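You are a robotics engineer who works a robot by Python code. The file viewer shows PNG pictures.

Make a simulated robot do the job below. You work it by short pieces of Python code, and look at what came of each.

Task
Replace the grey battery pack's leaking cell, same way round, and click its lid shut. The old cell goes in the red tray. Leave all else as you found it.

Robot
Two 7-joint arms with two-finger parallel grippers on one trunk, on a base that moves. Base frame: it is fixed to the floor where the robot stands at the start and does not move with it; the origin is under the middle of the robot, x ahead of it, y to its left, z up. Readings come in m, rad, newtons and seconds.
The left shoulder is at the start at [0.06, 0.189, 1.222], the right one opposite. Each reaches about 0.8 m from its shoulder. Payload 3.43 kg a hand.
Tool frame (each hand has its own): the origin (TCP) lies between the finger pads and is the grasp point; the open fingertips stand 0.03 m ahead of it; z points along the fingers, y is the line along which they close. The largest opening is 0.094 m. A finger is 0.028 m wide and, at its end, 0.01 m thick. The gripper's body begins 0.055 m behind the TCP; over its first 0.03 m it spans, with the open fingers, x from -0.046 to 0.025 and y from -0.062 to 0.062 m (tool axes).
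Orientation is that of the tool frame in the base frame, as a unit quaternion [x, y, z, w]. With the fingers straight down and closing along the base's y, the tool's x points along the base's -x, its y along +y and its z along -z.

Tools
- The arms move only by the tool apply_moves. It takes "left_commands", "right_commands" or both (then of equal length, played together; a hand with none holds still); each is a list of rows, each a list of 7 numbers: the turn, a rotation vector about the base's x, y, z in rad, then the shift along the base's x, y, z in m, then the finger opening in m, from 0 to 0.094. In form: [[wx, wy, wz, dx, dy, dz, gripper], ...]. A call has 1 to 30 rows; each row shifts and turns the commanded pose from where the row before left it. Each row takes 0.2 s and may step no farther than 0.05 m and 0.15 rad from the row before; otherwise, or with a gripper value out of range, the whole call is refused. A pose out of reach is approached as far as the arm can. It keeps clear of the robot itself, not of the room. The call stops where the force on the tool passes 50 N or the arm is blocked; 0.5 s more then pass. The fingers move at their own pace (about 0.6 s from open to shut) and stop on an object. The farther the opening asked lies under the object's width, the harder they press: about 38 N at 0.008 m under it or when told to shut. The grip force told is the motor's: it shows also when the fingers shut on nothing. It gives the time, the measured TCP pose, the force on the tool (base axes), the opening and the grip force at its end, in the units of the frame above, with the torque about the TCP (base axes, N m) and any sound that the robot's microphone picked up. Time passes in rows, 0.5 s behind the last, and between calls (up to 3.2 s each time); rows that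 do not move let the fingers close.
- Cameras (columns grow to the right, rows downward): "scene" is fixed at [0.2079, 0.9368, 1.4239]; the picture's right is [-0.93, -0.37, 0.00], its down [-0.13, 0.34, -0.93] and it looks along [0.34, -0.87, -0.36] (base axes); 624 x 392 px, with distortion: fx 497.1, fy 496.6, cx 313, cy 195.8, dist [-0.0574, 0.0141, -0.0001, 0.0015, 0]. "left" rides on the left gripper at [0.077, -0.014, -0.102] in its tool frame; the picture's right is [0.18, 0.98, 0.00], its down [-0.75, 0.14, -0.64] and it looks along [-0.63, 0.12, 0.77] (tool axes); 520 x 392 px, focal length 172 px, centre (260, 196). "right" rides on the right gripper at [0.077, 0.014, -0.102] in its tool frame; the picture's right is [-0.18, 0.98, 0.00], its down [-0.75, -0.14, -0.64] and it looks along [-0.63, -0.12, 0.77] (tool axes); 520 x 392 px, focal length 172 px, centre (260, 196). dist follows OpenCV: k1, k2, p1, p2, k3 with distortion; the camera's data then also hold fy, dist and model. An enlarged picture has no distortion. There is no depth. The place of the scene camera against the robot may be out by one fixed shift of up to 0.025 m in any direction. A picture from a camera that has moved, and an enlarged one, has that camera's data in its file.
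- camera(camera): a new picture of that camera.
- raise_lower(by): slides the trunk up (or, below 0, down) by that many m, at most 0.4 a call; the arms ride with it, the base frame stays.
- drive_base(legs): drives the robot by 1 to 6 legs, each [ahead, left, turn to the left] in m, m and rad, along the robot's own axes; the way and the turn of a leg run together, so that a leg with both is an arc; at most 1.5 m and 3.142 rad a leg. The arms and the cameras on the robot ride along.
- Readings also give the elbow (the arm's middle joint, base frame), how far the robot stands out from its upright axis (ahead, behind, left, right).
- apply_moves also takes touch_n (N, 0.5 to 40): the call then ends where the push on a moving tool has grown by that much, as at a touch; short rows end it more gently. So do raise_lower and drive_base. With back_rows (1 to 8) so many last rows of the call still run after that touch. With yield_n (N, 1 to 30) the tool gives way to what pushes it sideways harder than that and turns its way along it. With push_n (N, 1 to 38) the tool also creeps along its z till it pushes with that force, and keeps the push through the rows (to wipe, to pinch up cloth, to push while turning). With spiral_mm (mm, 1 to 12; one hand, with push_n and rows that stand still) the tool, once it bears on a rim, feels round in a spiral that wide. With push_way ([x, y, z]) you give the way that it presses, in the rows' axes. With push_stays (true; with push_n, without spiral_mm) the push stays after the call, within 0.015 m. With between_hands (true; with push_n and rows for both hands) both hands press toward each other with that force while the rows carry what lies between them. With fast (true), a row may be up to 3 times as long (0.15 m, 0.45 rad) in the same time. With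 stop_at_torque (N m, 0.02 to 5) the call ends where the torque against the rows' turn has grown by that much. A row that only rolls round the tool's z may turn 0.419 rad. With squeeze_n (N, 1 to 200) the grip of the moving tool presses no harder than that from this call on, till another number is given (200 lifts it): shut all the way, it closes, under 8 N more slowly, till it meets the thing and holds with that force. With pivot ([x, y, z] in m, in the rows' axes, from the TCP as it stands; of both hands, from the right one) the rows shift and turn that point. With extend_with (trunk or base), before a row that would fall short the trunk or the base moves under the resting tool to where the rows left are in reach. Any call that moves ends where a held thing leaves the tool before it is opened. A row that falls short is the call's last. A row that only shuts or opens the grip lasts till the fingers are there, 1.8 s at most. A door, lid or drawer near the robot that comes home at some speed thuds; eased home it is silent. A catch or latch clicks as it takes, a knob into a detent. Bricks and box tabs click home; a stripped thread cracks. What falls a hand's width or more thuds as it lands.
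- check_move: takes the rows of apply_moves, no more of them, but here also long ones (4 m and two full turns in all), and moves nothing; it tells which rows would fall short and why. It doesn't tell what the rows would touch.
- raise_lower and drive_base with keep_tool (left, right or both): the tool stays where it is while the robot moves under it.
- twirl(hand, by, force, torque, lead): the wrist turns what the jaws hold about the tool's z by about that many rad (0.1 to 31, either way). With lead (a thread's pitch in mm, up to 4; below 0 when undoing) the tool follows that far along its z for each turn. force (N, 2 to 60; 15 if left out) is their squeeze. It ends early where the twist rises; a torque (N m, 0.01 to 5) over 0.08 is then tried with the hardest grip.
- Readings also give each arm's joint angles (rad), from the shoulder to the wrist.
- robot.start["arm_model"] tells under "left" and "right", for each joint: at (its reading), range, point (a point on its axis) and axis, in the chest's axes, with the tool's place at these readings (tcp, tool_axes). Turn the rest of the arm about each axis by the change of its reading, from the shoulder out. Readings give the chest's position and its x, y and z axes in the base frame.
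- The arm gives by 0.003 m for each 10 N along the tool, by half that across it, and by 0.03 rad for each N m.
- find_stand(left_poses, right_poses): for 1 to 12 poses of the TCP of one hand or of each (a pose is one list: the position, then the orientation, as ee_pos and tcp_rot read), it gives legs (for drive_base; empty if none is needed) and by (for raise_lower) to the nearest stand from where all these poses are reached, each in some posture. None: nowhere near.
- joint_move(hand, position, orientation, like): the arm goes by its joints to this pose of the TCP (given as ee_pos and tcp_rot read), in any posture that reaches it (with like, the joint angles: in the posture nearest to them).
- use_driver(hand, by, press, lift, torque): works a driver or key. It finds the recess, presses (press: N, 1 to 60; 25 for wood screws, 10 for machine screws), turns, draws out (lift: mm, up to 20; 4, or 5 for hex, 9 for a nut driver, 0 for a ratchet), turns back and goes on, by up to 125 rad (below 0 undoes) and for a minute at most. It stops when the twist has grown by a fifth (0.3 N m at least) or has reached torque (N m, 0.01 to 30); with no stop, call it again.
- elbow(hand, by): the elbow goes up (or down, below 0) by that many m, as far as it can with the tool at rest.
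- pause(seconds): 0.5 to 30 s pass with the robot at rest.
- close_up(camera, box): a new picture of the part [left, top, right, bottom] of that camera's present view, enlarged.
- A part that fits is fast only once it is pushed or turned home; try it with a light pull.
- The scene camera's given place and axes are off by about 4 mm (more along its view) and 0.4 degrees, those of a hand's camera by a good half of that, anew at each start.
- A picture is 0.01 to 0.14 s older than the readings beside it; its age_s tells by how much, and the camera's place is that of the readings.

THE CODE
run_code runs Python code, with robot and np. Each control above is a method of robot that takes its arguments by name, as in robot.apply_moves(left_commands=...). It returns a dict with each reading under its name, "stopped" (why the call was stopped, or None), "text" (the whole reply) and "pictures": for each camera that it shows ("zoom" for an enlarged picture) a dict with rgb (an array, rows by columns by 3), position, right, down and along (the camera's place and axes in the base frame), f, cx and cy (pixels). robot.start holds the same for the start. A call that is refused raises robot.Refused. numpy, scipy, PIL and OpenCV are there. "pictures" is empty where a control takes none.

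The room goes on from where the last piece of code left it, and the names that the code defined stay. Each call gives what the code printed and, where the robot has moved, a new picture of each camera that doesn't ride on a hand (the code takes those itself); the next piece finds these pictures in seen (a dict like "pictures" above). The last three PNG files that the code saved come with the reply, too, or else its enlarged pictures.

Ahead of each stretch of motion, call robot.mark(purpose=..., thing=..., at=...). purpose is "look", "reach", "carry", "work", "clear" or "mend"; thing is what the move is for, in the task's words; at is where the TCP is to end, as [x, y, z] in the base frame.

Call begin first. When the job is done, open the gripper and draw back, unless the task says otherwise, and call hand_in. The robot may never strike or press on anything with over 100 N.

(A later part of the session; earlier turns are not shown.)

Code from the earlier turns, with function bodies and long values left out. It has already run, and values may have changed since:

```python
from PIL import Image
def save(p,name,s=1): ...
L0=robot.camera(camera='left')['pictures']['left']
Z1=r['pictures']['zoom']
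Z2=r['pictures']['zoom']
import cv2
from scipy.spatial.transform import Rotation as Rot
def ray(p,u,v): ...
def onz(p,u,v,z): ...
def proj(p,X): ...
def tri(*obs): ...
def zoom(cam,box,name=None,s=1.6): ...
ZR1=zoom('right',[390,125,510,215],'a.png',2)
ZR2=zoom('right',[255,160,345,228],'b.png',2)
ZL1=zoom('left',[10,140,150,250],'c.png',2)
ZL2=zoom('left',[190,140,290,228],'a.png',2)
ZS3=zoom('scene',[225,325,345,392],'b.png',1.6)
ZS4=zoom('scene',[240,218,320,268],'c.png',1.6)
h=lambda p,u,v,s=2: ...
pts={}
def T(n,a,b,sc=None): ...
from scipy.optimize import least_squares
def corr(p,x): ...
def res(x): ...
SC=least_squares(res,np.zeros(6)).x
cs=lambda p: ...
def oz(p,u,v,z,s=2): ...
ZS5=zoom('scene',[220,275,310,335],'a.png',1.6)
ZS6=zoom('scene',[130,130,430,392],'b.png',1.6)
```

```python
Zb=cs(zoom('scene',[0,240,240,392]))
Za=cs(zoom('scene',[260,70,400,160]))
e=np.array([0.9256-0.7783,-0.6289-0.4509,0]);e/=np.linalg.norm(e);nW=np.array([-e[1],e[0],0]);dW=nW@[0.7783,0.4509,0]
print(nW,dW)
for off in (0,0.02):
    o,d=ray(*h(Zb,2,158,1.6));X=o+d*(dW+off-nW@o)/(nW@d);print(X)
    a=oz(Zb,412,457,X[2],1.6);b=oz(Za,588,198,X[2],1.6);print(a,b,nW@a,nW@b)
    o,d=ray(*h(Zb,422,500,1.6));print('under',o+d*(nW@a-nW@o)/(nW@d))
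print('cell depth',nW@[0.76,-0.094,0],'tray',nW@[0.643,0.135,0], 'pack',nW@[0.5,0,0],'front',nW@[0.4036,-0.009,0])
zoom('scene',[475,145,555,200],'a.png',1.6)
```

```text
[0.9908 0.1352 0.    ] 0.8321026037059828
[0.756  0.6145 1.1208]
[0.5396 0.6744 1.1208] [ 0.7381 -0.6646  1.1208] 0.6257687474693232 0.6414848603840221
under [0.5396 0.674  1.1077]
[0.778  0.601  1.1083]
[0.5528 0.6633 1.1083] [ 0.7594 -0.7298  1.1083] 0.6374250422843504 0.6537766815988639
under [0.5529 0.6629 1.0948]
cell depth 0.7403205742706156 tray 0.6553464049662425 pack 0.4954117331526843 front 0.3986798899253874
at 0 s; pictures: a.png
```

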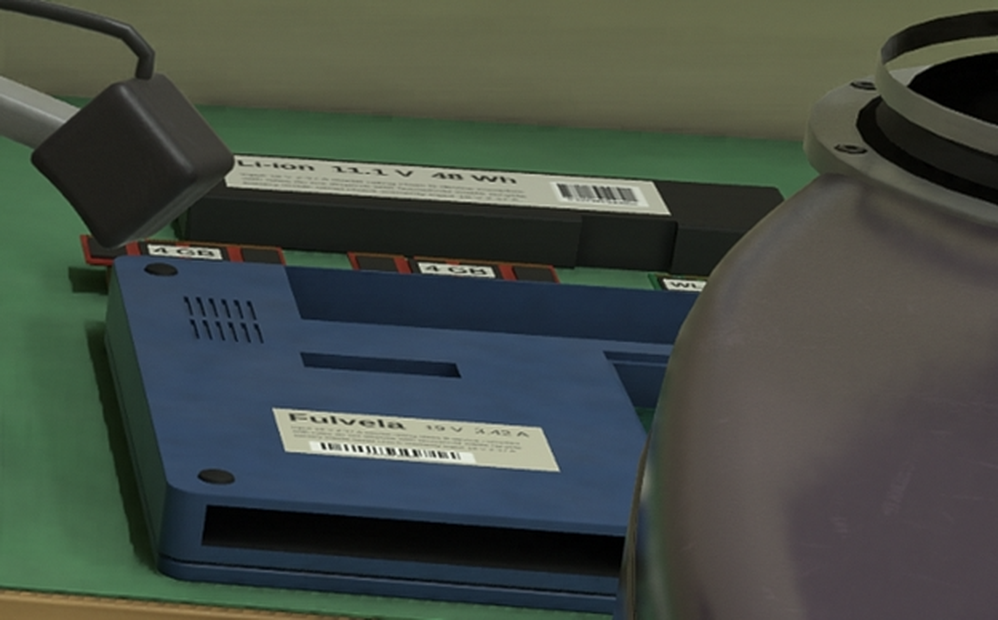

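```python
ez=np.array([0,0,1.])
ZT=0.8025
# pack frame
for z in (0.8237,0.825):
    print(z,'head',[oz(ZR1,*uv,z) for uv in [(199,298),(386,249),(347,381),(172,424)]])
    print('  lid',oz(ZR1,188,318,z),oz(cs(Z1),426,322,z,1.6),oz(cs(Z1),557,341,z,1.6),oz(ZR2,168,470,z),oz(ZR2,208,562,z))
def ori(xdir,phi=0,theta=0):
    # tool x (camera side) toward xdir; hand leans toward xdir by phi; theta rolls about xdir
    x=np.array([xdir[0],xdir[1],0.]);x/=np.linalg.norm(x);z=-ez;y=np.cross(z,x)
    R=Rot.from_matrix(np.c_[x,y,z])
    R=Rot.from_rotvec(np.cross(ez,x)*np.radians(phi))*R
    return Rot.from_rotvec(x*np.radians(theta))*R
A=np.array([0.4707-0.518,0.145+0.1275,0]);A/=np.linalg.norm(A);N=np.cross(A,ez);print(A,N)
HEAD=np.array([0.4672,0.1665,0])
def pose(tip,R): return list(np.array(tip)-0.03*R.apply([0,0,1]))+list(R.as_quat())
RL=ori(A,28);RR=ori(-A);RC=ori([-0.53,-0.85],35,0)
print(RL.as_matrix(),RC.as_matrix())
lp=[pose(HEAD+ez*0.812,RL)]
rp=[pose(HEAD-0.07*A+ez*0.815,RR),pose(HEAD-0.27*A+ez*0.815,RR),pose([0.76,-0.094,0.815],RC),pose([0.64,0.13,0.812],ori(-A,15,15)),pose(HEAD-0.056*A+ez*0.815,ori(-A,35)),pose(HEAD-0.27*A+ez*0.815,ori(-A,35)),pose(HEAD-0.1*A-0.055*N+ez*0.805,RR)]
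print(ori(-A,15,15).as_matrix())
print(robot.find_stand(left_poses=lp,right_poses=rp)['text'])
AM=robot.start['arm_model']
def fk(hand,q,chest=None,cax=None):
    m=AM[hand];P=[np.array(p,float) for p in m['point']]+[np.array(m['tcp'],float)];ax=[np.array(a,float) for a in m['axis']]
    Rt=Rot.from_matrix(np.array(m['tool_axes']).T)
    for i in range(7):
        R=Rot.from_rotvec(ax[i]/np.linalg.norm(ax[i])*(q[i]-m['at'][i]))
        for j in range(i+1,8):P[j]=P[i]+R.apply(P[j]-P[i])
        for j in range(i+1,7):ax[j]=R.apply(ax[j])
        Rt=R*Rt
    P=np.array(P)
    if cax is not None: C=Rot.from_matrix(np.array(cax).T);P=C.apply(P);Rt=C*Rt
    if chest is not None:P=P+np.array(chest)
    return P,Rt
st=robot.start
P,_=fk('left',st['left_joint angles'],st['chest position'],st['chest axes']);print(P)
Zc=cs(zoom('scene',[250,0,624,340]))
im=np.ascontiguousarray(cv2.resize(Zc['rgb'],None,fx=2,fy=2))
for X in list(P)+[L0['position'],P[-1]-0.03*ez]:
    u=proj(Zc,X)*2+.5;cv2.circle(im,(int(u[0]),int(u[1])),3,(255,0,0),-1)
for X in (P[5],P[4],P[6]):
    u=proj(Zc,X)*2;cv2.circle(im,(int(u[0]),int(u[1])),int(2*Zc['f']*0.04/((X-Zc['position'])@Zc['along'])),(255,255,0),1)
Image.fromarray(im).save('a.png')
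```

```text
0.8237 head [array([0.4528, 0.1463, 0.8237]), array([0.4477, 0.1804, 0.8237]), array([0.481 , 0.1863, 0.8237]), array([0.486 , 0.1522, 0.8237])]
  lid [0.4575 0.1458 0.8237] [0.4832 0.1489 0.8237] [0.4572 0.1453 0.8237] [ 0.5052 -0.1298  0.8237] [ 0.5312 -0.1256  0.8237]
0.825 head [array([0.4518, 0.1452, 0.825 ]), array([0.4468, 0.1791, 0.825 ]), array([0.48 , 0.185, 0.825]), array([0.4849, 0.151 , 0.825 ])]
  lid [0.4566 0.1447 0.825 ] [0.4827 0.1506 0.825 ] [0.4566 0.147  0.825 ] [ 0.5041 -0.1297  0.825 ] [ 0.5299 -0.1255  0.825 ]
[-0.171   0.9853  0.    ] [ 0.9853  0.171  -0.    ]
[[-0.151   0.9853  0.0803]
 [ 0.8699  0.171  -0.4626]
 [-0.4695  0.     -0.8829]] [[-0.4334 -0.8486  0.3035]
 [-0.6951  0.5291  0.4867]
 [-0.5736  0.     -0.8192]]
[[ 0.2312 -0.9517  0.2021]
 [-0.9402 -0.1652  0.2978]
 [-0.25   -0.2588 -0.933 ]]
legs: [[0.225, 0.0, 0.0]]
by: 0.0
[[0.0611 0.1885 1.1211]
 [0.0611 0.1885 1.2211]
 [0.116  0.2023 1.3694]
 [0.2552 0.2372 1.4458]
 [0.3096 0.2508 1.3714]
 [0.3562 0.2626 1.1938]
 [0.3562 0.2625 1.1238]
 [0.3561 0.2625 0.9888]]
at 0 s; pictures: scene, a.png
```

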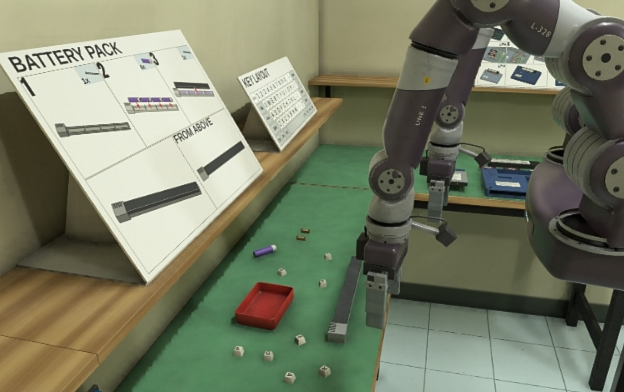

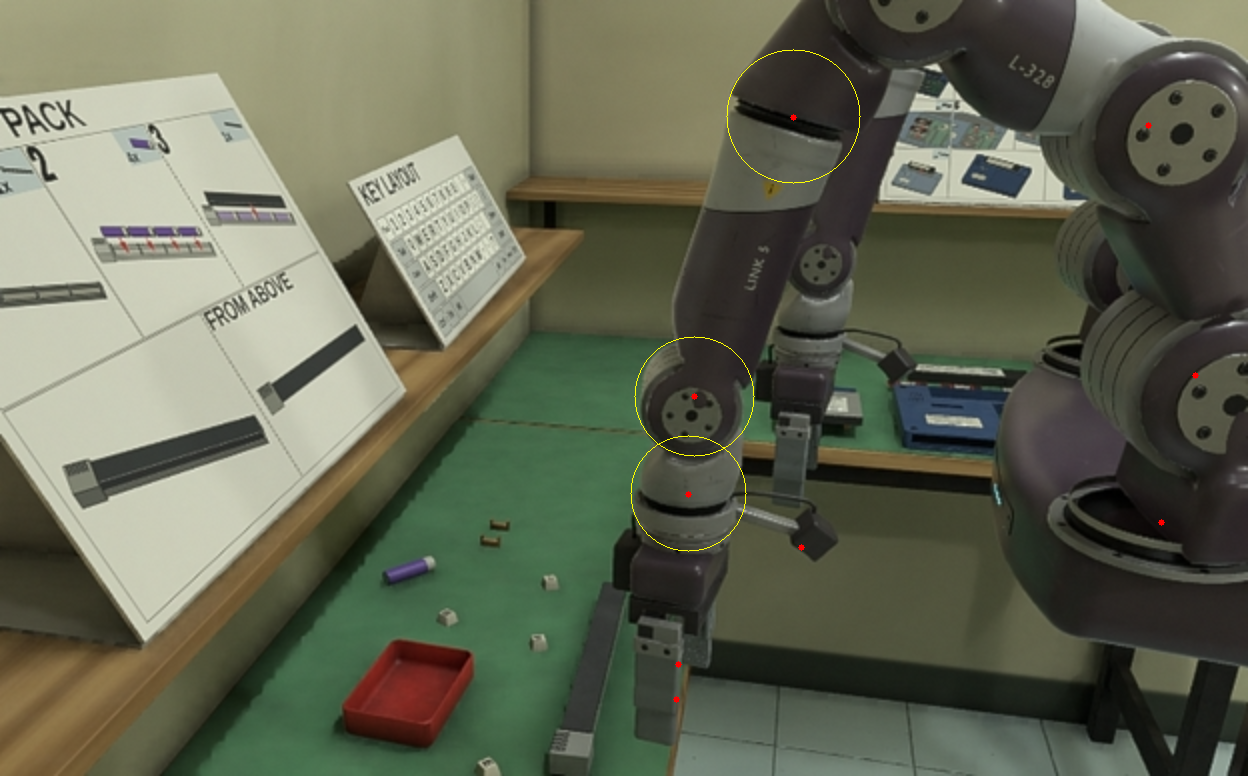

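```python
def shelfclear(P):
    best=9
    for i in range(2,7):
        for t in np.linspace(0,1,10):
            X=P[i]*(1-t)+P[i+1]*t
            dd=max(0.626-nW@X,0);dz=max(1.10-X[2],0)
            best=min(best,np.hypot(dd,dz)-0.04)
    return best
def ik(hand,ps,chest,yaw=0,q0=None):
    m=AM[hand];rg=np.array(m['range']);q0=np.array(m['at'] if q0 is None else q0)
    cax=Rot.from_rotvec([0,0,yaw]).as_matrix().T
    Rg=Rot.from_quat(ps[3:])
    def f(q):
        P,R=fk(hand,q,chest,cax)
        return np.r_[(P[-1]-ps[:3])*100,(R*Rg.inv()).as_rotvec()*20,(q-q0)*0.1]
    s=least_squares(f,np.clip(q0,rg[:,0]+.051,rg[:,1]-.051),bounds=(rg[:,0]+.05,rg[:,1]-.05),max_nfev=40)
    P,R=fk(hand,s.x,chest,cax)
    return s.x,np.linalg.norm(s.fun[:6]),P
np.set_printoptions(precision=3)
for dx,dy,dz,yaw in [(0.15,0,-0.15,0),(0.15,0.0,-0.15,0.17)]:
    print(dx,dy,dz,yaw);ch=np.array([dx,dy,1.2207+dz])
    for hand,pl in(('left',lp),('right',rp)):
        for p in pl:
            q,e,P=ik(hand,np.array(p),ch,yaw);print(' ',hand,q,round(e,2),round(shelfclear(P),3),P[5])
np.set_printoptions(precision=4)
```

```text
0.15 0 -0.15 0
  left [ 0.347  0.579  0.219  2.36  -1.719 -0.486 -0.031] 0.0 0.102 [0.448 0.275 1.019]
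  right [-0.814  0.6    0.313  1.738  0.001  0.492 -0.929] 0.0 0.107 [0.479 0.098 1.05 ]
  right [-0.287  0.413  0.421  2.007 -0.001  0.303 -1.455] 0.0 0.1 [ 0.513 -0.099  1.05 ]
  right [ 0.04   1.02   0.034  1.443 -2.061 -0.6    1.182] 0.01 -0.006 [ 0.689 -0.208  1.007]
  right [-0.576  0.732  0.412  1.339  0.423  0.347 -1.578] 0.0 0.025 [0.593 0.06  1.031]
  right [-0.523  0.679  0.233  2.022 -1.529 -0.57   0.371] 0.0 0.109 [ 0.5   -0.021  1.008]
  right [ 0.13   0.675  0.227  2.047 -2.106 -0.689  0.291] 0.0 0.101 [ 0.536 -0.232  1.008]
  right [-0.841  0.47   0.414  1.946  0.002  0.312 -0.903] 0.0 0.161 [0.43  0.059 1.04 ]
0.15 0.0 -0.15 0.17
  left [ 0.115  0.611  0.195  2.263 -1.819 -0.502  0.154] 0.0 0.11 [0.448 0.275 1.019]
  right [-0.683  0.522  0.358  1.848  0.001  0.415 -0.891] 0.0 0.107 [0.479 0.098 1.05 ]
  right [-0.105  0.34   0.464  2.117 -0.003  0.222 -1.465] 0.0 0.099 [ 0.513 -0.099  1.05 ]
  right [ 0.24   0.938  0.069  1.592 -1.938 -0.573  1.003] 0.0 -0.016 [ 0.689 -0.208  1.007]
  right [-0.421  0.882 -0.034  1.792 -2.431 -0.209  1.278] 0.01 0.019 [0.592 0.06  1.031]
  right [-0.368  0.605  0.305  2.114 -1.373 -0.578  0.203] 0.0 0.103 [ 0.5   -0.021  1.008]
  right [ 0.355  0.637  0.247  2.152 -2.06  -0.654  0.164] 0.0 0.095 [ 0.536 -0.232  1.008]
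  right [-0.72   0.404  0.456  2.044  0.002  0.239 -0.854] 0.0 0.16 [0.43  0.059 1.04 ]
at 0 s; pictures: none, as the robot has not moved
```

```python
np.set_printoptions(precision=3)
q0=[0,0.9,0.4,1.2,1.0,0.6,-2]
for dx,dy,dz,yaw in [(0.0,0,-0.2,0),(0.06,0,-0.2,0),(0.09,0,-0.2,0),(0.12,0,-0.2,0),(0.06,0,-0.15,0),(0.09,0,-0.15,0),(0.09,0.08,-0.2,0)]:
    print(dx,dy,dz,yaw);ch=np.array([dx,dy,1.2207+dz])
    for nm,p in (('cell40,5',pose([0.76,-0.094,0.817],ori([-0.53,-0.85],40,5))),('cell45,5',pose([0.76,-0.094,0.817],ori([-0.53,-0.85],45,5))),('tray',pose([0.64,0.13,0.815],ori(-A,20,15)))):
        q,e,P=ik('right',np.array(p),ch,yaw,q0);print(' ',nm,q,round(e,2),round(shelfclear(P),3),P[5])
np.set_printoptions(precision=4)
```

```text
0.0 0 -0.2 0
  cell40,5 [ 0.034  1.535 -0.214  0.525  0.698  0.91  -1.393] 1.34 0.066 [ 0.649 -0.21   0.993]
  cell45,5 [ 0.058  1.552 -0.213  0.533  0.82   0.91  -1.495] 0.96 0.078 [ 0.647 -0.223  0.981]
  tray [-0.405  1.37  -0.211  0.754  0.355  0.91  -1.556] 0.37 0.04 [0.593 0.04  1.027]
0.06 0 -0.2 0
  cell40,5 [ 0.045  1.092  0.154  0.895  0.872  0.759 -1.67 ] 0.0 0.044 [ 0.667 -0.214  0.996]
  cell45,5 [ 0.07   1.076  0.199  0.91   1.034  0.766 -1.832] 0.0 0.057 [ 0.66  -0.227  0.983]
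  tray [-0.448  0.946  0.193  1.021  0.429  0.683 -1.635] 0.0 0.035 [0.597 0.041 1.028]
0.09 0 -0.2 0
  cell40,5 [ 0.047  0.936  0.261  1.064  0.981  0.688 -1.818] 0.0 0.036 [ 0.667 -0.214  0.996]
  cell45,5 [ 0.074  0.922  0.317  1.061  1.144  0.715 -1.983] 0.0 0.049 [ 0.66  -0.227  0.983]
  tray [-0.474  0.829  0.254  1.174  0.477  0.587 -1.676] 0.0 0.033 [0.597 0.041 1.028]
0.12 0 -0.2 0
  cell40,5 [ 0.05   0.802  0.359  1.197  1.088  0.64  -1.956] 0.0 0.029 [ 0.667 -0.214  0.996]
  cell45,5 [ 0.079  0.787  0.425  1.18   1.245  0.684 -2.12 ] 0.0 0.041 [ 0.66  -0.227  0.983]
  tray [-0.503  0.732  0.298  1.312  0.533  0.502 -1.718] 0.0 0.031 [0.597 0.041 1.028]
0.06 0 -0.15 0
  cell40,5 [ 0.045  1.199  0.161  0.844  0.928  0.719 -1.746] 0.0 0.04 [ 0.667 -0.214  0.996]
  cell45,5 [ 0.07   1.189  0.208  0.848  1.09   0.737 -1.908] 0.0 0.053 [ 0.66  -0.227  0.983]
  tray [-0.448  1.039  0.208  0.996  0.478  0.608 -1.696] 0.0 0.033 [0.597 0.041 1.028]
0.09 0 -0.15 0
  cell40,5 [ 0.047  1.036  0.289  1.006  1.057  0.651 -1.915] 0.0 0.031 [ 0.667 -0.214  0.996]
  cell45,5 [ 0.074  1.027  0.347  0.99   1.214  0.691 -2.076] 0.0 0.044 [ 0.66  -0.227  0.983]
  tray [-0.474  0.925  0.274  1.148  0.549  0.509 -1.76 ] 0.0 0.031 [0.597 0.041 1.028]
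0.09 0.08 -0.2 0
  cell40,5 [ 0.199  0.981  0.234  1.008  0.928  0.807 -1.874] 0.0 0.038 [ 0.667 -0.214  0.996]
  cell45,5 [ 0.227  0.981  0.271  1.005  1.059  0.838 -2.004] 0.0 0.051 [ 0.66  -0.227  0.983]
  tray [-0.323  0.705  0.329  1.318  0.6    0.563 -1.942] 0.0 0.031 [0.597 0.041 1.028]
at 0 s; pictures: none, as the robot has not moved
```

```python
last=dict(robot.start)
def upd(r,show=True):
    for k,v in r.items():
        if k!='pictures': last[k]=v
    if show: print(r['text'])
    return r
robot.mark(purpose='reach',thing='grey battery pack',at=list(map(float,rp[0][:3])))
upd(robot.drive_base(legs=[[0.07,0,0]]),False);print(last['stopped'])
upd(robot.raise_lower(by=-0.10,keep_tool='both'),False);print(last['stopped'],last['left_ee_pos'],last['right_ee_pos'])
if last['left_ee_pos'][2]>0.97: upd(robot.raise_lower(by=-0.08))
```

```text
None
None [0.4263, 0.2644, 0.9894] [0.3986, -0.1183, 1.0098]
time: 5.8
left_ee_pos: [0.4244, 0.2642, 0.9103]
left_tcp_rot: [-0.001, 1.0, -0.001, -0.001]
left_contact_force: [-0.3, 0.4, 0.6]
left_moment: [-0.01, 0.01, -0.02]
left_width: 0.0939
left_gripper_force: 0.0
left_joint angles: [0.246, 0.11, 0.412, 2.035, 0.0, 0.585, -0.248]
left_elbow: [0.2517, 0.2216, 1.3208]
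right_ee_pos: [0.3984, -0.1183, 0.9306]
right_tcp_rot: [-0.001, 1.0, 0.0, -0.001]
right_contact_force: [-0.5, -0.7, -0.4]
right_moment: [0.03, 0.04, -0.06]
right_width: 0.0939
right_gripper_force: 0.0
right_joint angles: [-0.253, 0.023, 0.354, 2.157, 0.0, 0.607, 0.255]
right_elbow: [0.2211, -0.165, 1.3359]
trunk travel left (down, up): [-0.614, 0.376]
robot x, y, heading: [0.0705, 0.0021, 0.002]
stands out: [0.406, 0.261, 0.325, 0.268]
chest position: [0.0706, -0.0011, 1.043]
chest axes: [[1.0, 0.0018, -0.0006], [-0.0018, 1.0, -0.0003], [0.0006, 0.0003, 1.0]]
at 6 s; pictures: scene
```

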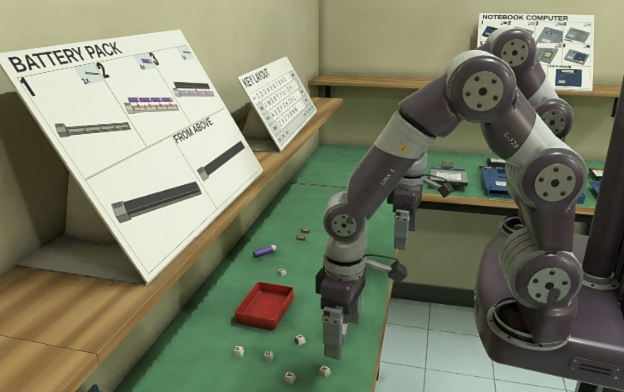

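```python
def cam(c): return robot.camera(camera=c)['pictures'][c]
def zat(c,X,w,name=None,s=2):
    p=cam(c)
    if c=='scene': p=cs(p)
    u=proj(p,X);H,W=p['rgb'].shape[:2];hh=w*H/W
    l=np.clip(u[0]-w/2,0,W-w);t=np.clip(u[1]-hh/2,0,H-hh)
    z=zoom(c,[l,t,l+w,t+hh],name,s)
    return cs(z) if c=='scene' else z
def cur(hand): return np.array(last[hand+'_ee_pos']),Rot.from_quat(last[hand+'_tcp_rot'])
def tip(hand):
    p,R=cur(hand);return p+0.03*R.apply([0,0,1])
def tcp(t,R): return np.array(t,float)-0.03*R.apply([0,0,1])
GR={'left':0.094,'right':0.094}
from scipy.interpolate import PchipInterpolator
def path(hand,wps,n,g=None,gspan=(0,0.7)):
    # wps: list of (tip position, R); smooth path of the finger tips
    p0,R0=cur(hand);P=[tip(hand)]+[np.array(w[0],float) for w in wps]
    V=[np.zeros(3)]+[(w[1]*R0.inv()).as_rotvec() for w in wps]
    s=np.r_[0,np.cumsum([np.linalg.norm(P[i+1]-P[i])+0.15*np.linalg.norm(V[i+1]-V[i])+1e-6 for i in range(len(wps))])];s/=s[-1]
    f=PchipInterpolator(s,np.c_[P,V])
    t=np.linspace(0,1,n+1);tt=0.35*t+0.65*(3*t**2-2*t**3)
    rows=[];pp,Rp=p0,R0;g0=GR[hand];g=g0 if g is None else g
    for k in range(1,n+1):
        v=f(tt[k]);R=Rot.from_rotvec(v[3:])*R0;p=tcp(v[:3],R)
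        gg=g if t[k]>=gspan[0] else g0
        rows.append([float(x) for x in np.r_[(R*Rp.inv()).as_rotvec(),p-pp,gg]]);pp,Rp=p,R
    return rows
def brief():
    print('t',last['time'],'stopped',last['stopped'],[l for l in last['text'].split('\n') if not l.startswith(('left_','right_','time','trunk','robot x','stands','chest'))])
    for hd in('left','right'):
        print(' ',hd,'tip',tip(hd),'F',last[hd+'_contact_force'],'M',last[hd+'_moment'],'w',last[hd+'_width'],'g',last[hd+'_gripper_force'],'q',last[hd+'_joint angles'])
def run(left=None,right=None,**kw):
    a={}
    if left: a['left_commands']=[[float(x) for x in r] for r in left]
    if right: a['right_commands']=[[float(x) for x in r] for r in right]
    r=upd(robot.apply_moves(**a,**kw),False)
    if left: GR['left']=left[-1][6]
    if right: GR['right']=right[-1][6]
    brief();return r
def mark(p,t,X): robot.mark(purpose=p,thing=t,at=[float(x) for x in X])
ZL3=zat('left',HEAD+0.82*ez,110,'a.png')
ZR3=zat('right',[0.515,-0.11,0.82],110,'b.png')
ZS7=zat('scene',[0.49,0.05,0.82],150,'c.png',1.6)
lr=path('left',[(HEAD+0.012*A+0.845*ez,RL)],14,0.06)
rr=path('right',[(HEAD-0.07*A+0.85*ez,RR)],16,0.05)
lr=path('left',[(HEAD+0.012*A+0.845*ez,RL)],16,0.06)
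print(robot.check_move(left_commands=lr,right_commands=rr)['text'])
```

```text
every row is in reach
at 6 s; pictures: scene, a.png, b.png, c.png
```

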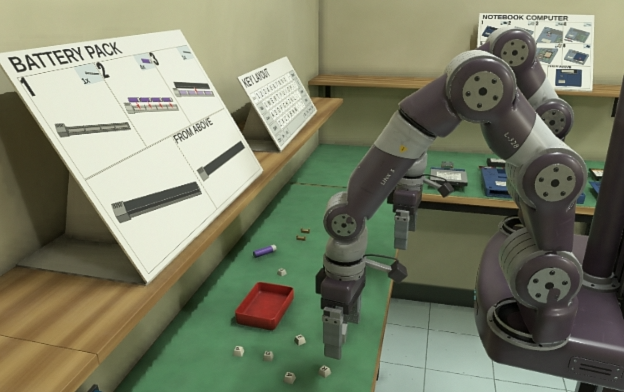

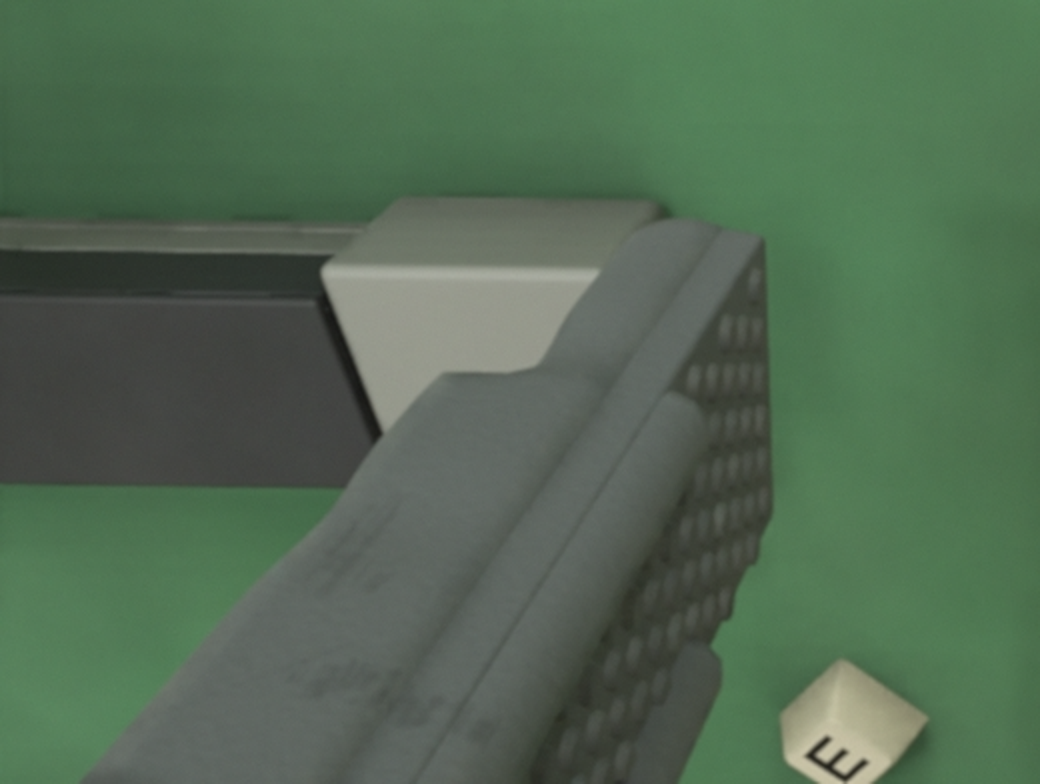

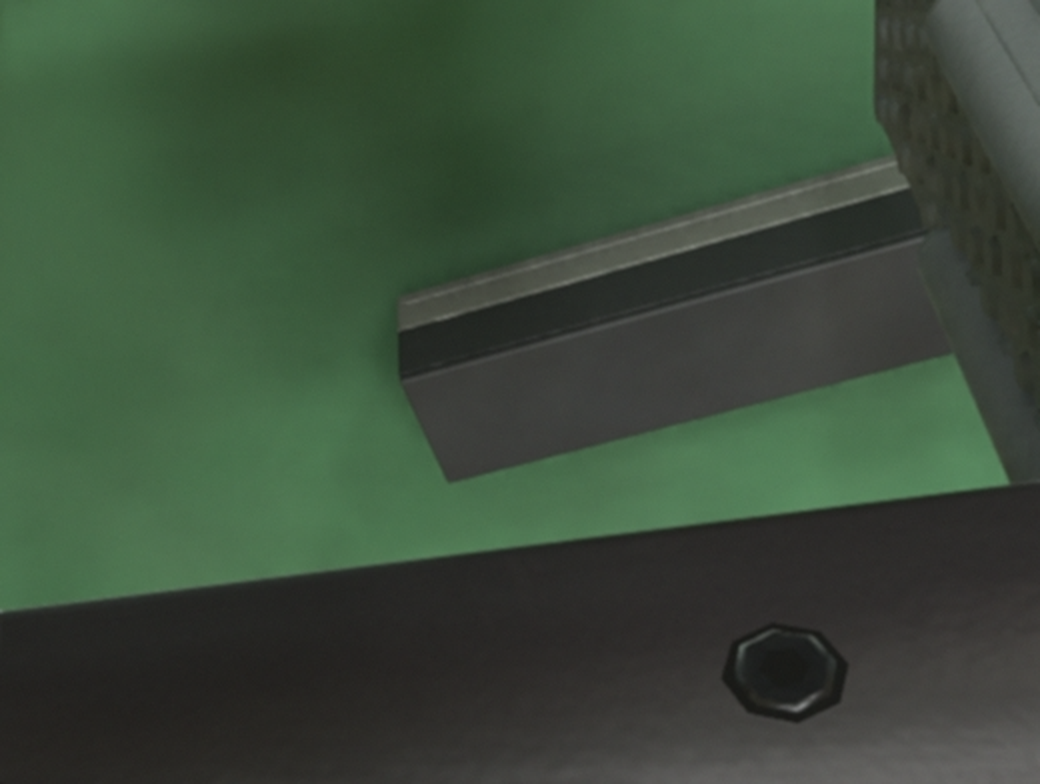

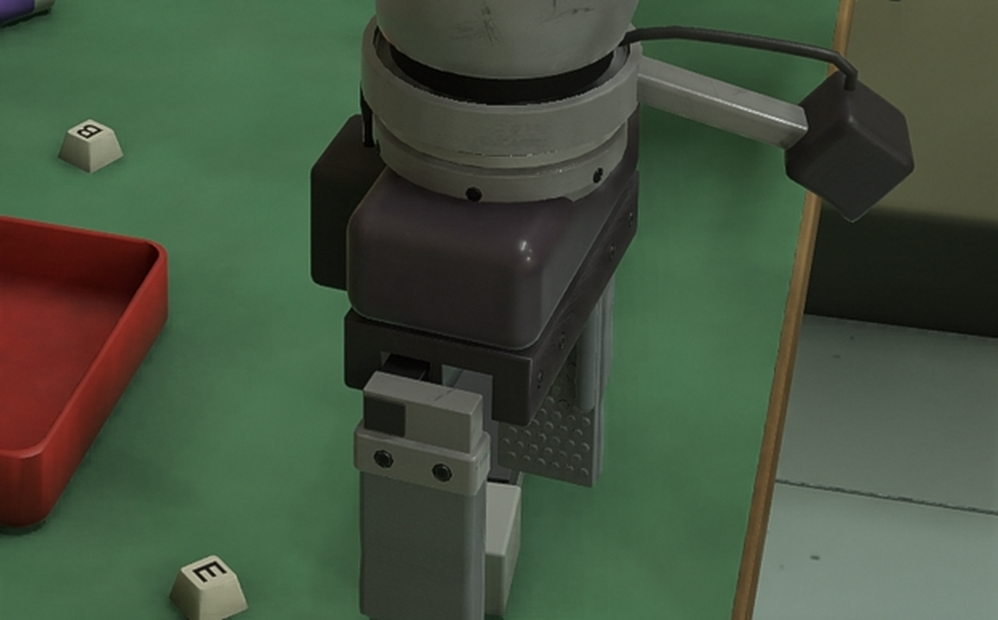

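```python
print('head near top -y',tri(h(ZL3,320,268),h(ZR1,199,298)))
print('lid near top',tri(h(ZL3,319,299),h(ZR1,188,318),h(cs(Z1),557,341,1.6)))
print('far end',tri(h(ZR3,401,381),h(ZL1,106,176)),tri(h(ZR3,449,482),h(ZL1,192,265)),tri(h(ZR3,398,332),h(ZL1,160,148)),tri(h(ZR3,398,297),h(ZL1,203,130)))
mark('reach','grey battery pack and its lid',tcp(HEAD-0.07*A+0.816*ez,RR))
run(lr,rr)
save(cam('left'),'a.png',2);save(cam('right'),'b.png',2)
ZS8=zat('scene',[0.48,0.1,0.86],200,'c.png',1.6)
```

```text
head near top -y (array([0.452 , 0.1461, 0.8238]), [0.0006, 0.0006])
lid near top (array([0.4567, 0.1453, 0.8238]), [0.0011, 0.0006, 0.0005])
far end (array([ 0.5036, -0.1297,  0.8263]), [0.001, 0.001]) (array([ 0.5289, -0.1253,  0.8266]), [0.0011, 0.0011]) (array([ 0.5034, -0.13  ,  0.8131]), [0.0008, 0.0008]) (array([ 0.5038, -0.1299,  0.8027]), [0.0008, 0.0008])
t 10.1 stopped None ["left joints allow a turn about the tool's z of: [0.698, -5.411]", "right joints allow a turn about the tool's z of: [4.014, -1.92]"]
  left tip [0.4657 0.177  0.845 ] F [0.1, 0.5, -0.1] M [0.0, -0.01, 0.03] w 0.06 g 0.1 q [0.293, 0.176, 0.696, 1.78, 0.785, 0.716, -2.354]
  right tip [0.4792 0.0962 0.8493] F [0.0, -0.3, 0.4] M [-0.02, 0.0, 0.02] w 0.05 g 0.0 q [-0.684, 0.6, 0.272, 1.477, -0.003, 0.792, -1.052]
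at 10 s; pictures: scene, a.png, b.png, c.png
```

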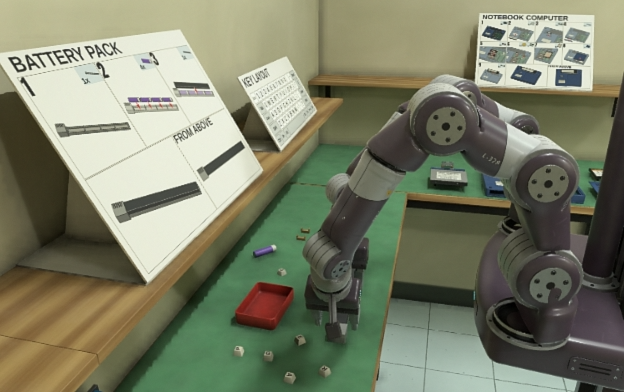

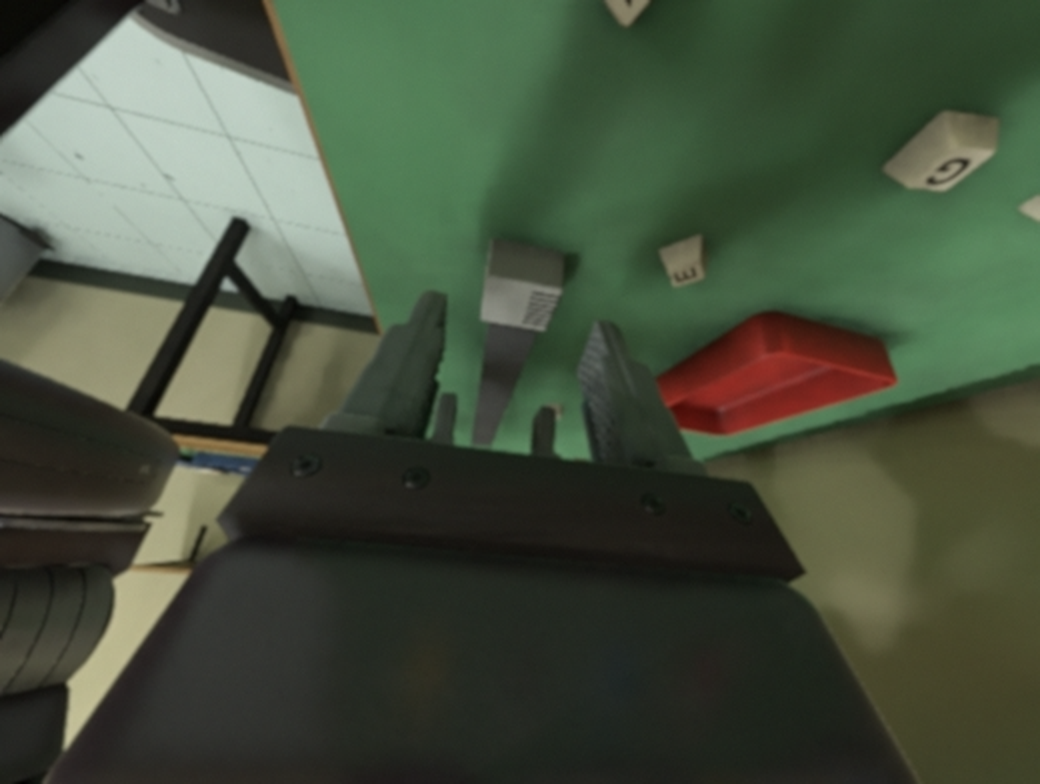

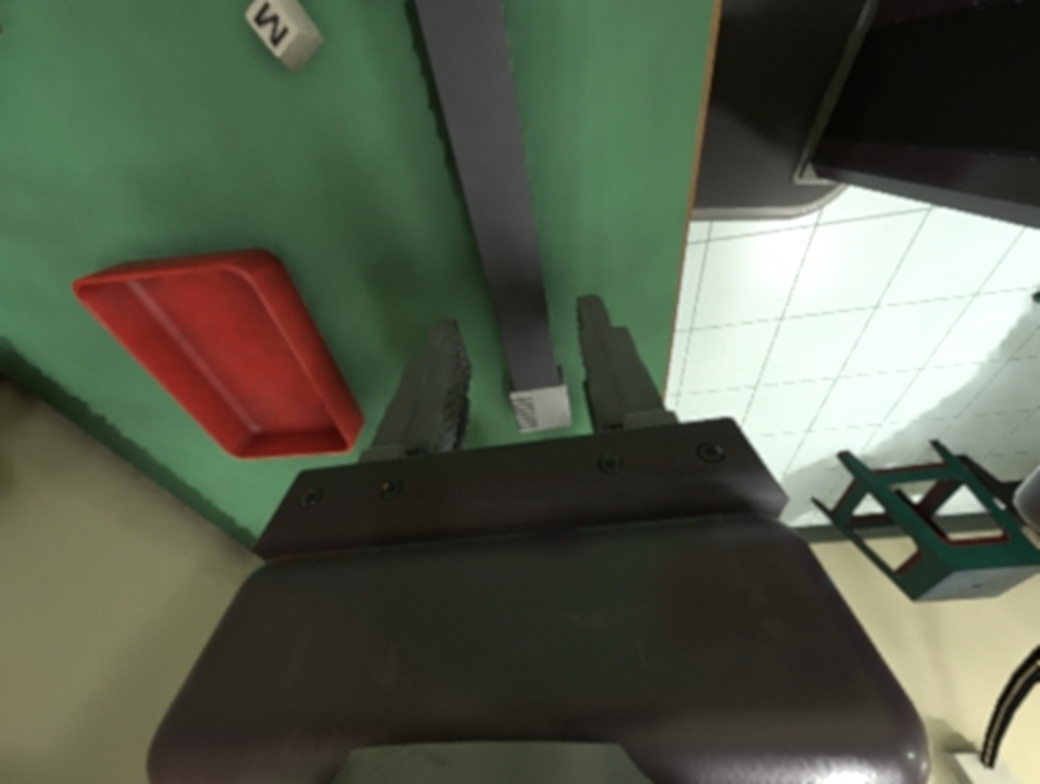

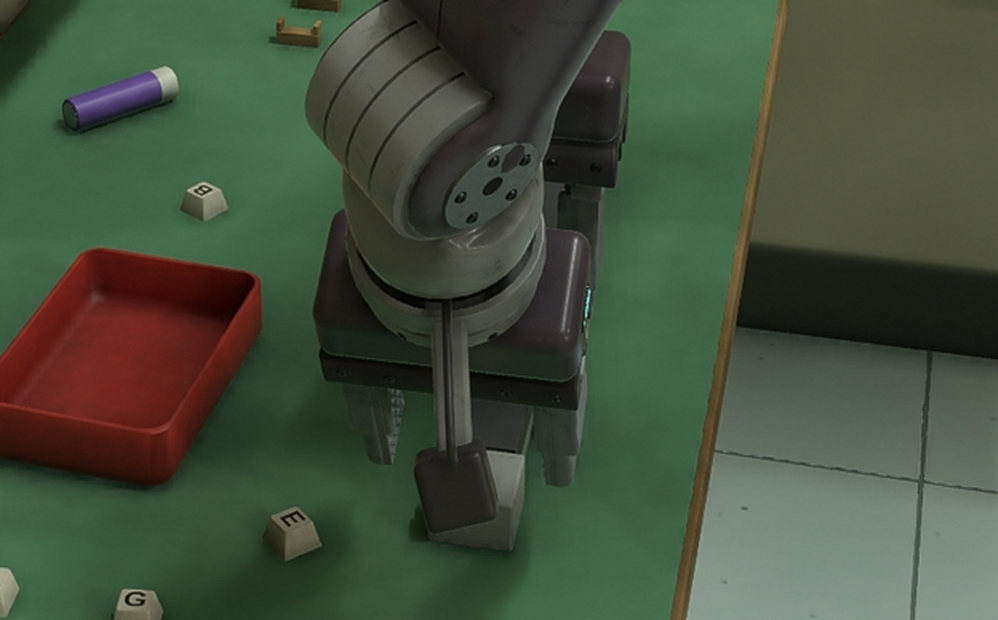

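```python
def overlay(z,pts,name,s=2,lines=()):
    im=np.ascontiguousarray(cv2.resize(z['rgb'],None,fx=s,fy=s,interpolation=cv2.INTER_CUBIC))
    im=(255*(im/255.)**0.75).astype('uint8')
    f=lambda X:tuple(int(round(c)) for c in (proj(z,X)+.5)*s-.5)
    for X in pts: cv2.circle(im,f(X),2,(255,0,0),-1)
    for X,Y in lines: cv2.line(im,f(X),f(Y),(255,255,0),1)
    Image.fromarray(im).save(name)
def tips(hand):
    p,R=cur(hand);w=last[hand+'_width']/2
    return [p+R.apply([sx*0.014,sy*w,0.03]) for sx in(1,-1) for sy in(1,-1)]
hp=[HEAD+sa*0.0175*A+sn*0.017*N+z*ez for sa in(1,-1) for sn in(1,-1) for z in(ZT,0.8238)]
ZL4=zoom('left',[195,110,325,208]);overlay(ZL4,hp+tips('left')+tips('right'),'a.png')
ZR4=zoom('right',[205,135,325,225]);overlay(ZR4,hp+tips('right'),'b.png')
R4=cam('right');L4=cam('left')
```

```text
at 10 s; pictures: a.png, b.png
```

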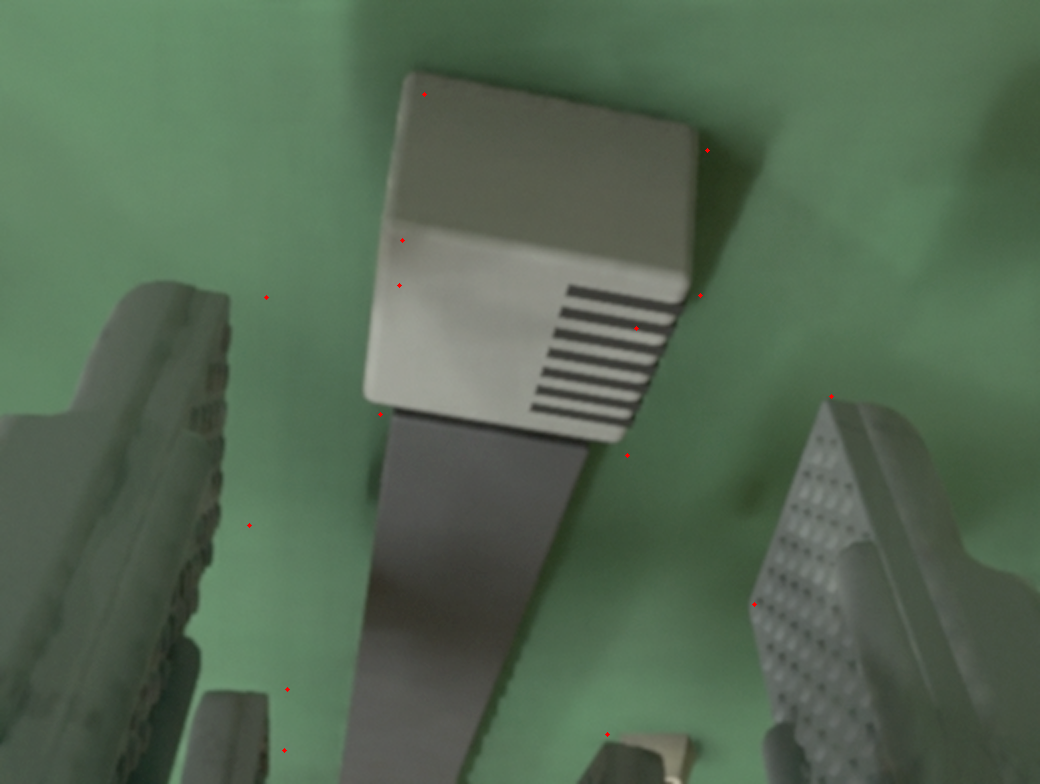

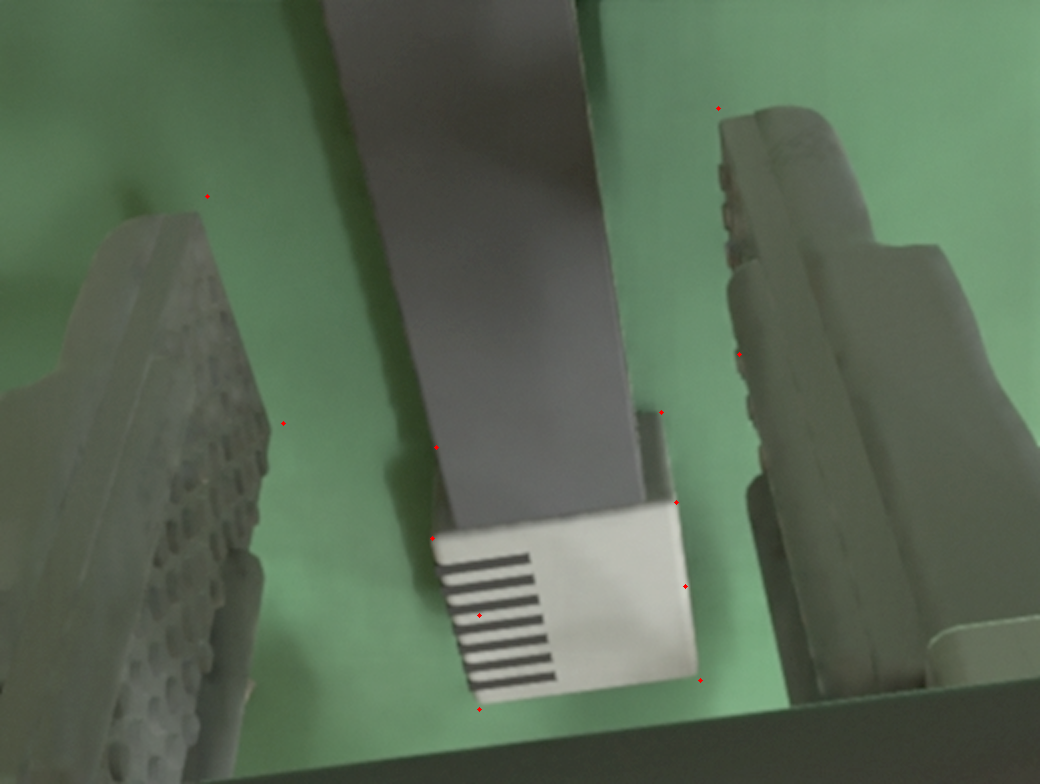

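```python
OBS=[];KNOWN={}
def ob(c,p,name,u,v,s=2): OBS.append((c,p,name,(u+.5)/s-.5,(v+.5)/s-.5))
for n,uv in dict(R=(812,181),A=(853,365),G=(532,594),E=(309,518),hnt1=(386,249),hft1=(347,381),hnb1=(312,203),hnt0=(199,298),hft0=(172,424),hnb0=(134,256),P=(462,750)).items(): ob('right',ZR1,n,*uv)
for n,uv in dict(R=(659,295),A=(779,504),G=(583,662),E=(326,519),hnt1=(198,217),hft1=(229,362),hnb1=(224,166)).items(): ob('left',ZL2,n,*uv)
for n,uv in dict(ent=(168,470),eft=(208,562),enm=(162,427),enb=(161,396),M=(797,560)).items(): ob('right',ZR2,n,*uv)
for n,uv in dict(ent=(106,176),eft=(192,265),enm=(160,148),enb=(203,130),M=(775,398),Q=(351,421)).items(): ob('left',ZL1,n,*uv)
for n,uv in dict(ent=(401,381),eft=(449,482),enm=(398,332),enb=(398,297)).items(): ob('right',ZR3,n,*uv)
for n,uv in dict(hnt0=(320,267),hnb0=(399,197),lnt=(319,299)).items(): ob('left',ZL3,n,*uv)
for n,uv in dict(hnb1=(406,70),hfb1=(699,127),hnt1=(386,220),hft1=(694,276),hnt0=(362,400),hft0=(622,444),lnt=(393,417),lft=(587,450)).items(): ob('left',ZL4,n,*uv)
for n,uv in dict(hft0=(433,534),hnt0=(674,499),hnt1=(698,674),hft1=(474,704),lnt=(641,501),lft=(456,528)).items(): ob('right',ZR4,n,*uv)
ob('right',R4,'M',271,26);ob('left',L4,'E',684,275);ob('left',L4,'G',948,172)
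for n,uv in dict(R=(826,390),A=(536,441),G=(359,263),E=(624,127),P=(108,224)).items(): ob('scene',ZS3,n,*uv,1.6)
for n,uv in dict(hnt1=(550,459),hft1=(370,433),hnb1=(549,552),hnt0=(575,349),hft0=(403,328),hfb1=(370,531),lnt=(557,341),lft=(426,322)).items(): ob('scene',Z1,n,*uv,1.6)
for n,uv in dict(eft=(520,136),M=(158,446),Q=(227,117)).items(): ob('scene',Z2,n,*uv,1.6)
TIPOBS=[]
def tipob(c,p,hand,uvs):
    pp,R=cur(hand)
    for (sx,sy),uv in uvs.items(): TIPOBS.append((c,p,pp,R,last[hand+'_width'],sx,sy,(np.array(uv)+.5)/2-.5))
tipob('left',ZL4,'left',{(1,1):(827,399),(1,-1):(229,294),(-1,1):(750,604)})
tipob('right',ZR4,'right',{(1,1):(719,120),(1,-1):(200,211),(-1,-1):(271,430)})
def cc(p,x):
    q=dict(p);M=np.c_[p['right'],p['down'],p['along']];M2=M@Rot.from_rotvec(x[3:]).as_matrix()
    q['position']=np.array(p['position'])+M@x[:3];q['right'],q['down'],q['along']=M2.T;return q
CI={'left':0,'right':6,'scene':12}
def bundle():
    names=sorted({o[2] for o in OBS});names=[n for n in names if sum(o[2]==n for o in OBS)>1]
    X0=np.array([tri(*[(o[1],o[3],o[4]) for o in OBS if o[2]==n])[0] for n in names])
    def f(x):
        X=dict(zip(names,x[20:].reshape(-1,3)));r=[]
        for c,p,n,u,v in OBS:
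            if n not in X: continue
            q=cc(p,x[CI[c]:CI[c]+6]);dist=(X[n]-q['position'])@q['along']
            r+=list((proj(q,X[n])-[u,v])/q['f']*dist/0.0005)
        for c,p,pp,R,w,sx,sy,uv in TIPOBS:
            q=cc(p,x[CI[c]:CI[c]+6]);Y=pp+R.apply([sx*(0.014+x[18]),sy*(w/2+x[19]),0.03])
            r+=list((proj(q,Y)-uv)/q['f']*0.15/0.0003)
        return np.r_[r,x[0:3]/.0025,x[3:6]/.004,x[6:9]/.0025,x[9:12]/.004,x[12:15]/.015,x[15:18]/.007,x[18:20]/.002]
    s=least_squares(f,np.r_[np.zeros(20),X0.ravel()],x_scale=0.001)
    return s.x[:20],dict(zip(names,s.x[20:].reshape(-1,3))),s.fun
CAL,PT,fun=bundle();print(CAL,np.sqrt(np.mean(fun**2)),abs(fun).max())
for n,X in PT.items():print(n,X,round((X-HEAD)@A,4),round((X-HEAD)@N,4))
fix=lambda c,p:cc(p,CAL[CI[c]:CI[c]+6])
```

```text
[ 0.0024  0.0003  0.0024  0.0039 -0.0044 -0.0001  0.0012 -0.0007 -0.0019 -0.002  -0.0042 -0.0027 -0.0059  0.0038 -0.0095  0.001   0.0017  0.0024
 -0.0004  0.001 ] 0.6143347992595731 2.227507082768529
A [0.5077 0.3122 0.8099] 0.1366 0.0648
E [0.5316 0.2068 0.8106] 0.0287 0.0704
G [0.5691 0.2739 0.8103] 0.0884 0.1188
M [ 0.564  -0.0053  0.8121] -0.1858 0.066
P [0.6286 0.2834 0.8105] 0.0876 0.179
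Q [ 0.5959 -0.132   0.8135] -0.3161 0.0757
R [0.4553 0.2746 0.8101] 0.1086 0.0068
eft [ 0.5296 -0.1255  0.8253] -0.2984 0.0115
enb [ 0.5044 -0.1303  0.8013] -0.2988 -0.0141
enm [ 0.5039 -0.1304  0.8117] -0.2988 -0.0146
ent [ 0.5039 -0.1298  0.8251] -0.2983 -0.0145
hfb1 [0.4816 0.1858 0.7985] 0.0166 0.0175
hft0 [0.4867 0.1532 0.8221] -0.0164 0.0169
hft1 [0.4812 0.1874 0.8221] 0.0182 0.0174
hnb0 [0.4525 0.1475 0.8003] -0.0162 -0.0177
hnb1 [0.4469 0.1816 0.8006] 0.0184 -0.0174
hnt0 [0.4526 0.1473 0.8219] -0.0164 -0.0177
hnt1 [0.4471 0.1815 0.822 ] 0.0182 -0.0172
lft [0.4831 0.1507 0.823 ] -0.0183 0.013
lnt [0.4569 0.1465 0.8224] -0.0179 -0.0135
at 10 s; pictures: none, as the robot has not moved
```

```python
ZT=0.8003
tl=HEAD+0.0*A+0.8098*ez; tr=HEAD-0.07*A-0.0004*N+0.8138*ez
mark('reach','grey battery pack and its lid',tcp(tr,RR))
lr=path('left',[(tl,RL)],6);rr=path('right',[(tr,RR)],6)
run(lr,rr,touch_n=8)
z=fix('left',zoom('left',[195,110,325,228]));overlay(z,tips('left')+tips('right'),'a.png')
z=fix('right',zoom('right',[205,125,325,215]));overlay(z,tips('right'),'b.png')
```

```text
t 12.0 stopped None ["left joints allow a turn about the tool's z of: [0.698, -5.585]", "right joints allow a turn about the tool's z of: [4.014, -1.92]"]
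  left tip [0.4679 0.1675 0.8108] F [-0.1, 0.0, 0.1] M [0.02, -0.01, 0.0] w 0.06 g 0.1 q [0.262, 0.239, 0.768, 1.728, 0.878, 0.649, -2.438]
  right tip [0.4779 0.0984 0.8133] F [-0.3, 0.5, 0.3] M [-0.02, 0.01, 0.01] w 0.05 g 0.0 q [-0.688, 0.653, 0.311, 1.473, 0.003, 0.7, -1.056]
at 12 s; pictures: scene, a.png, b.png
```

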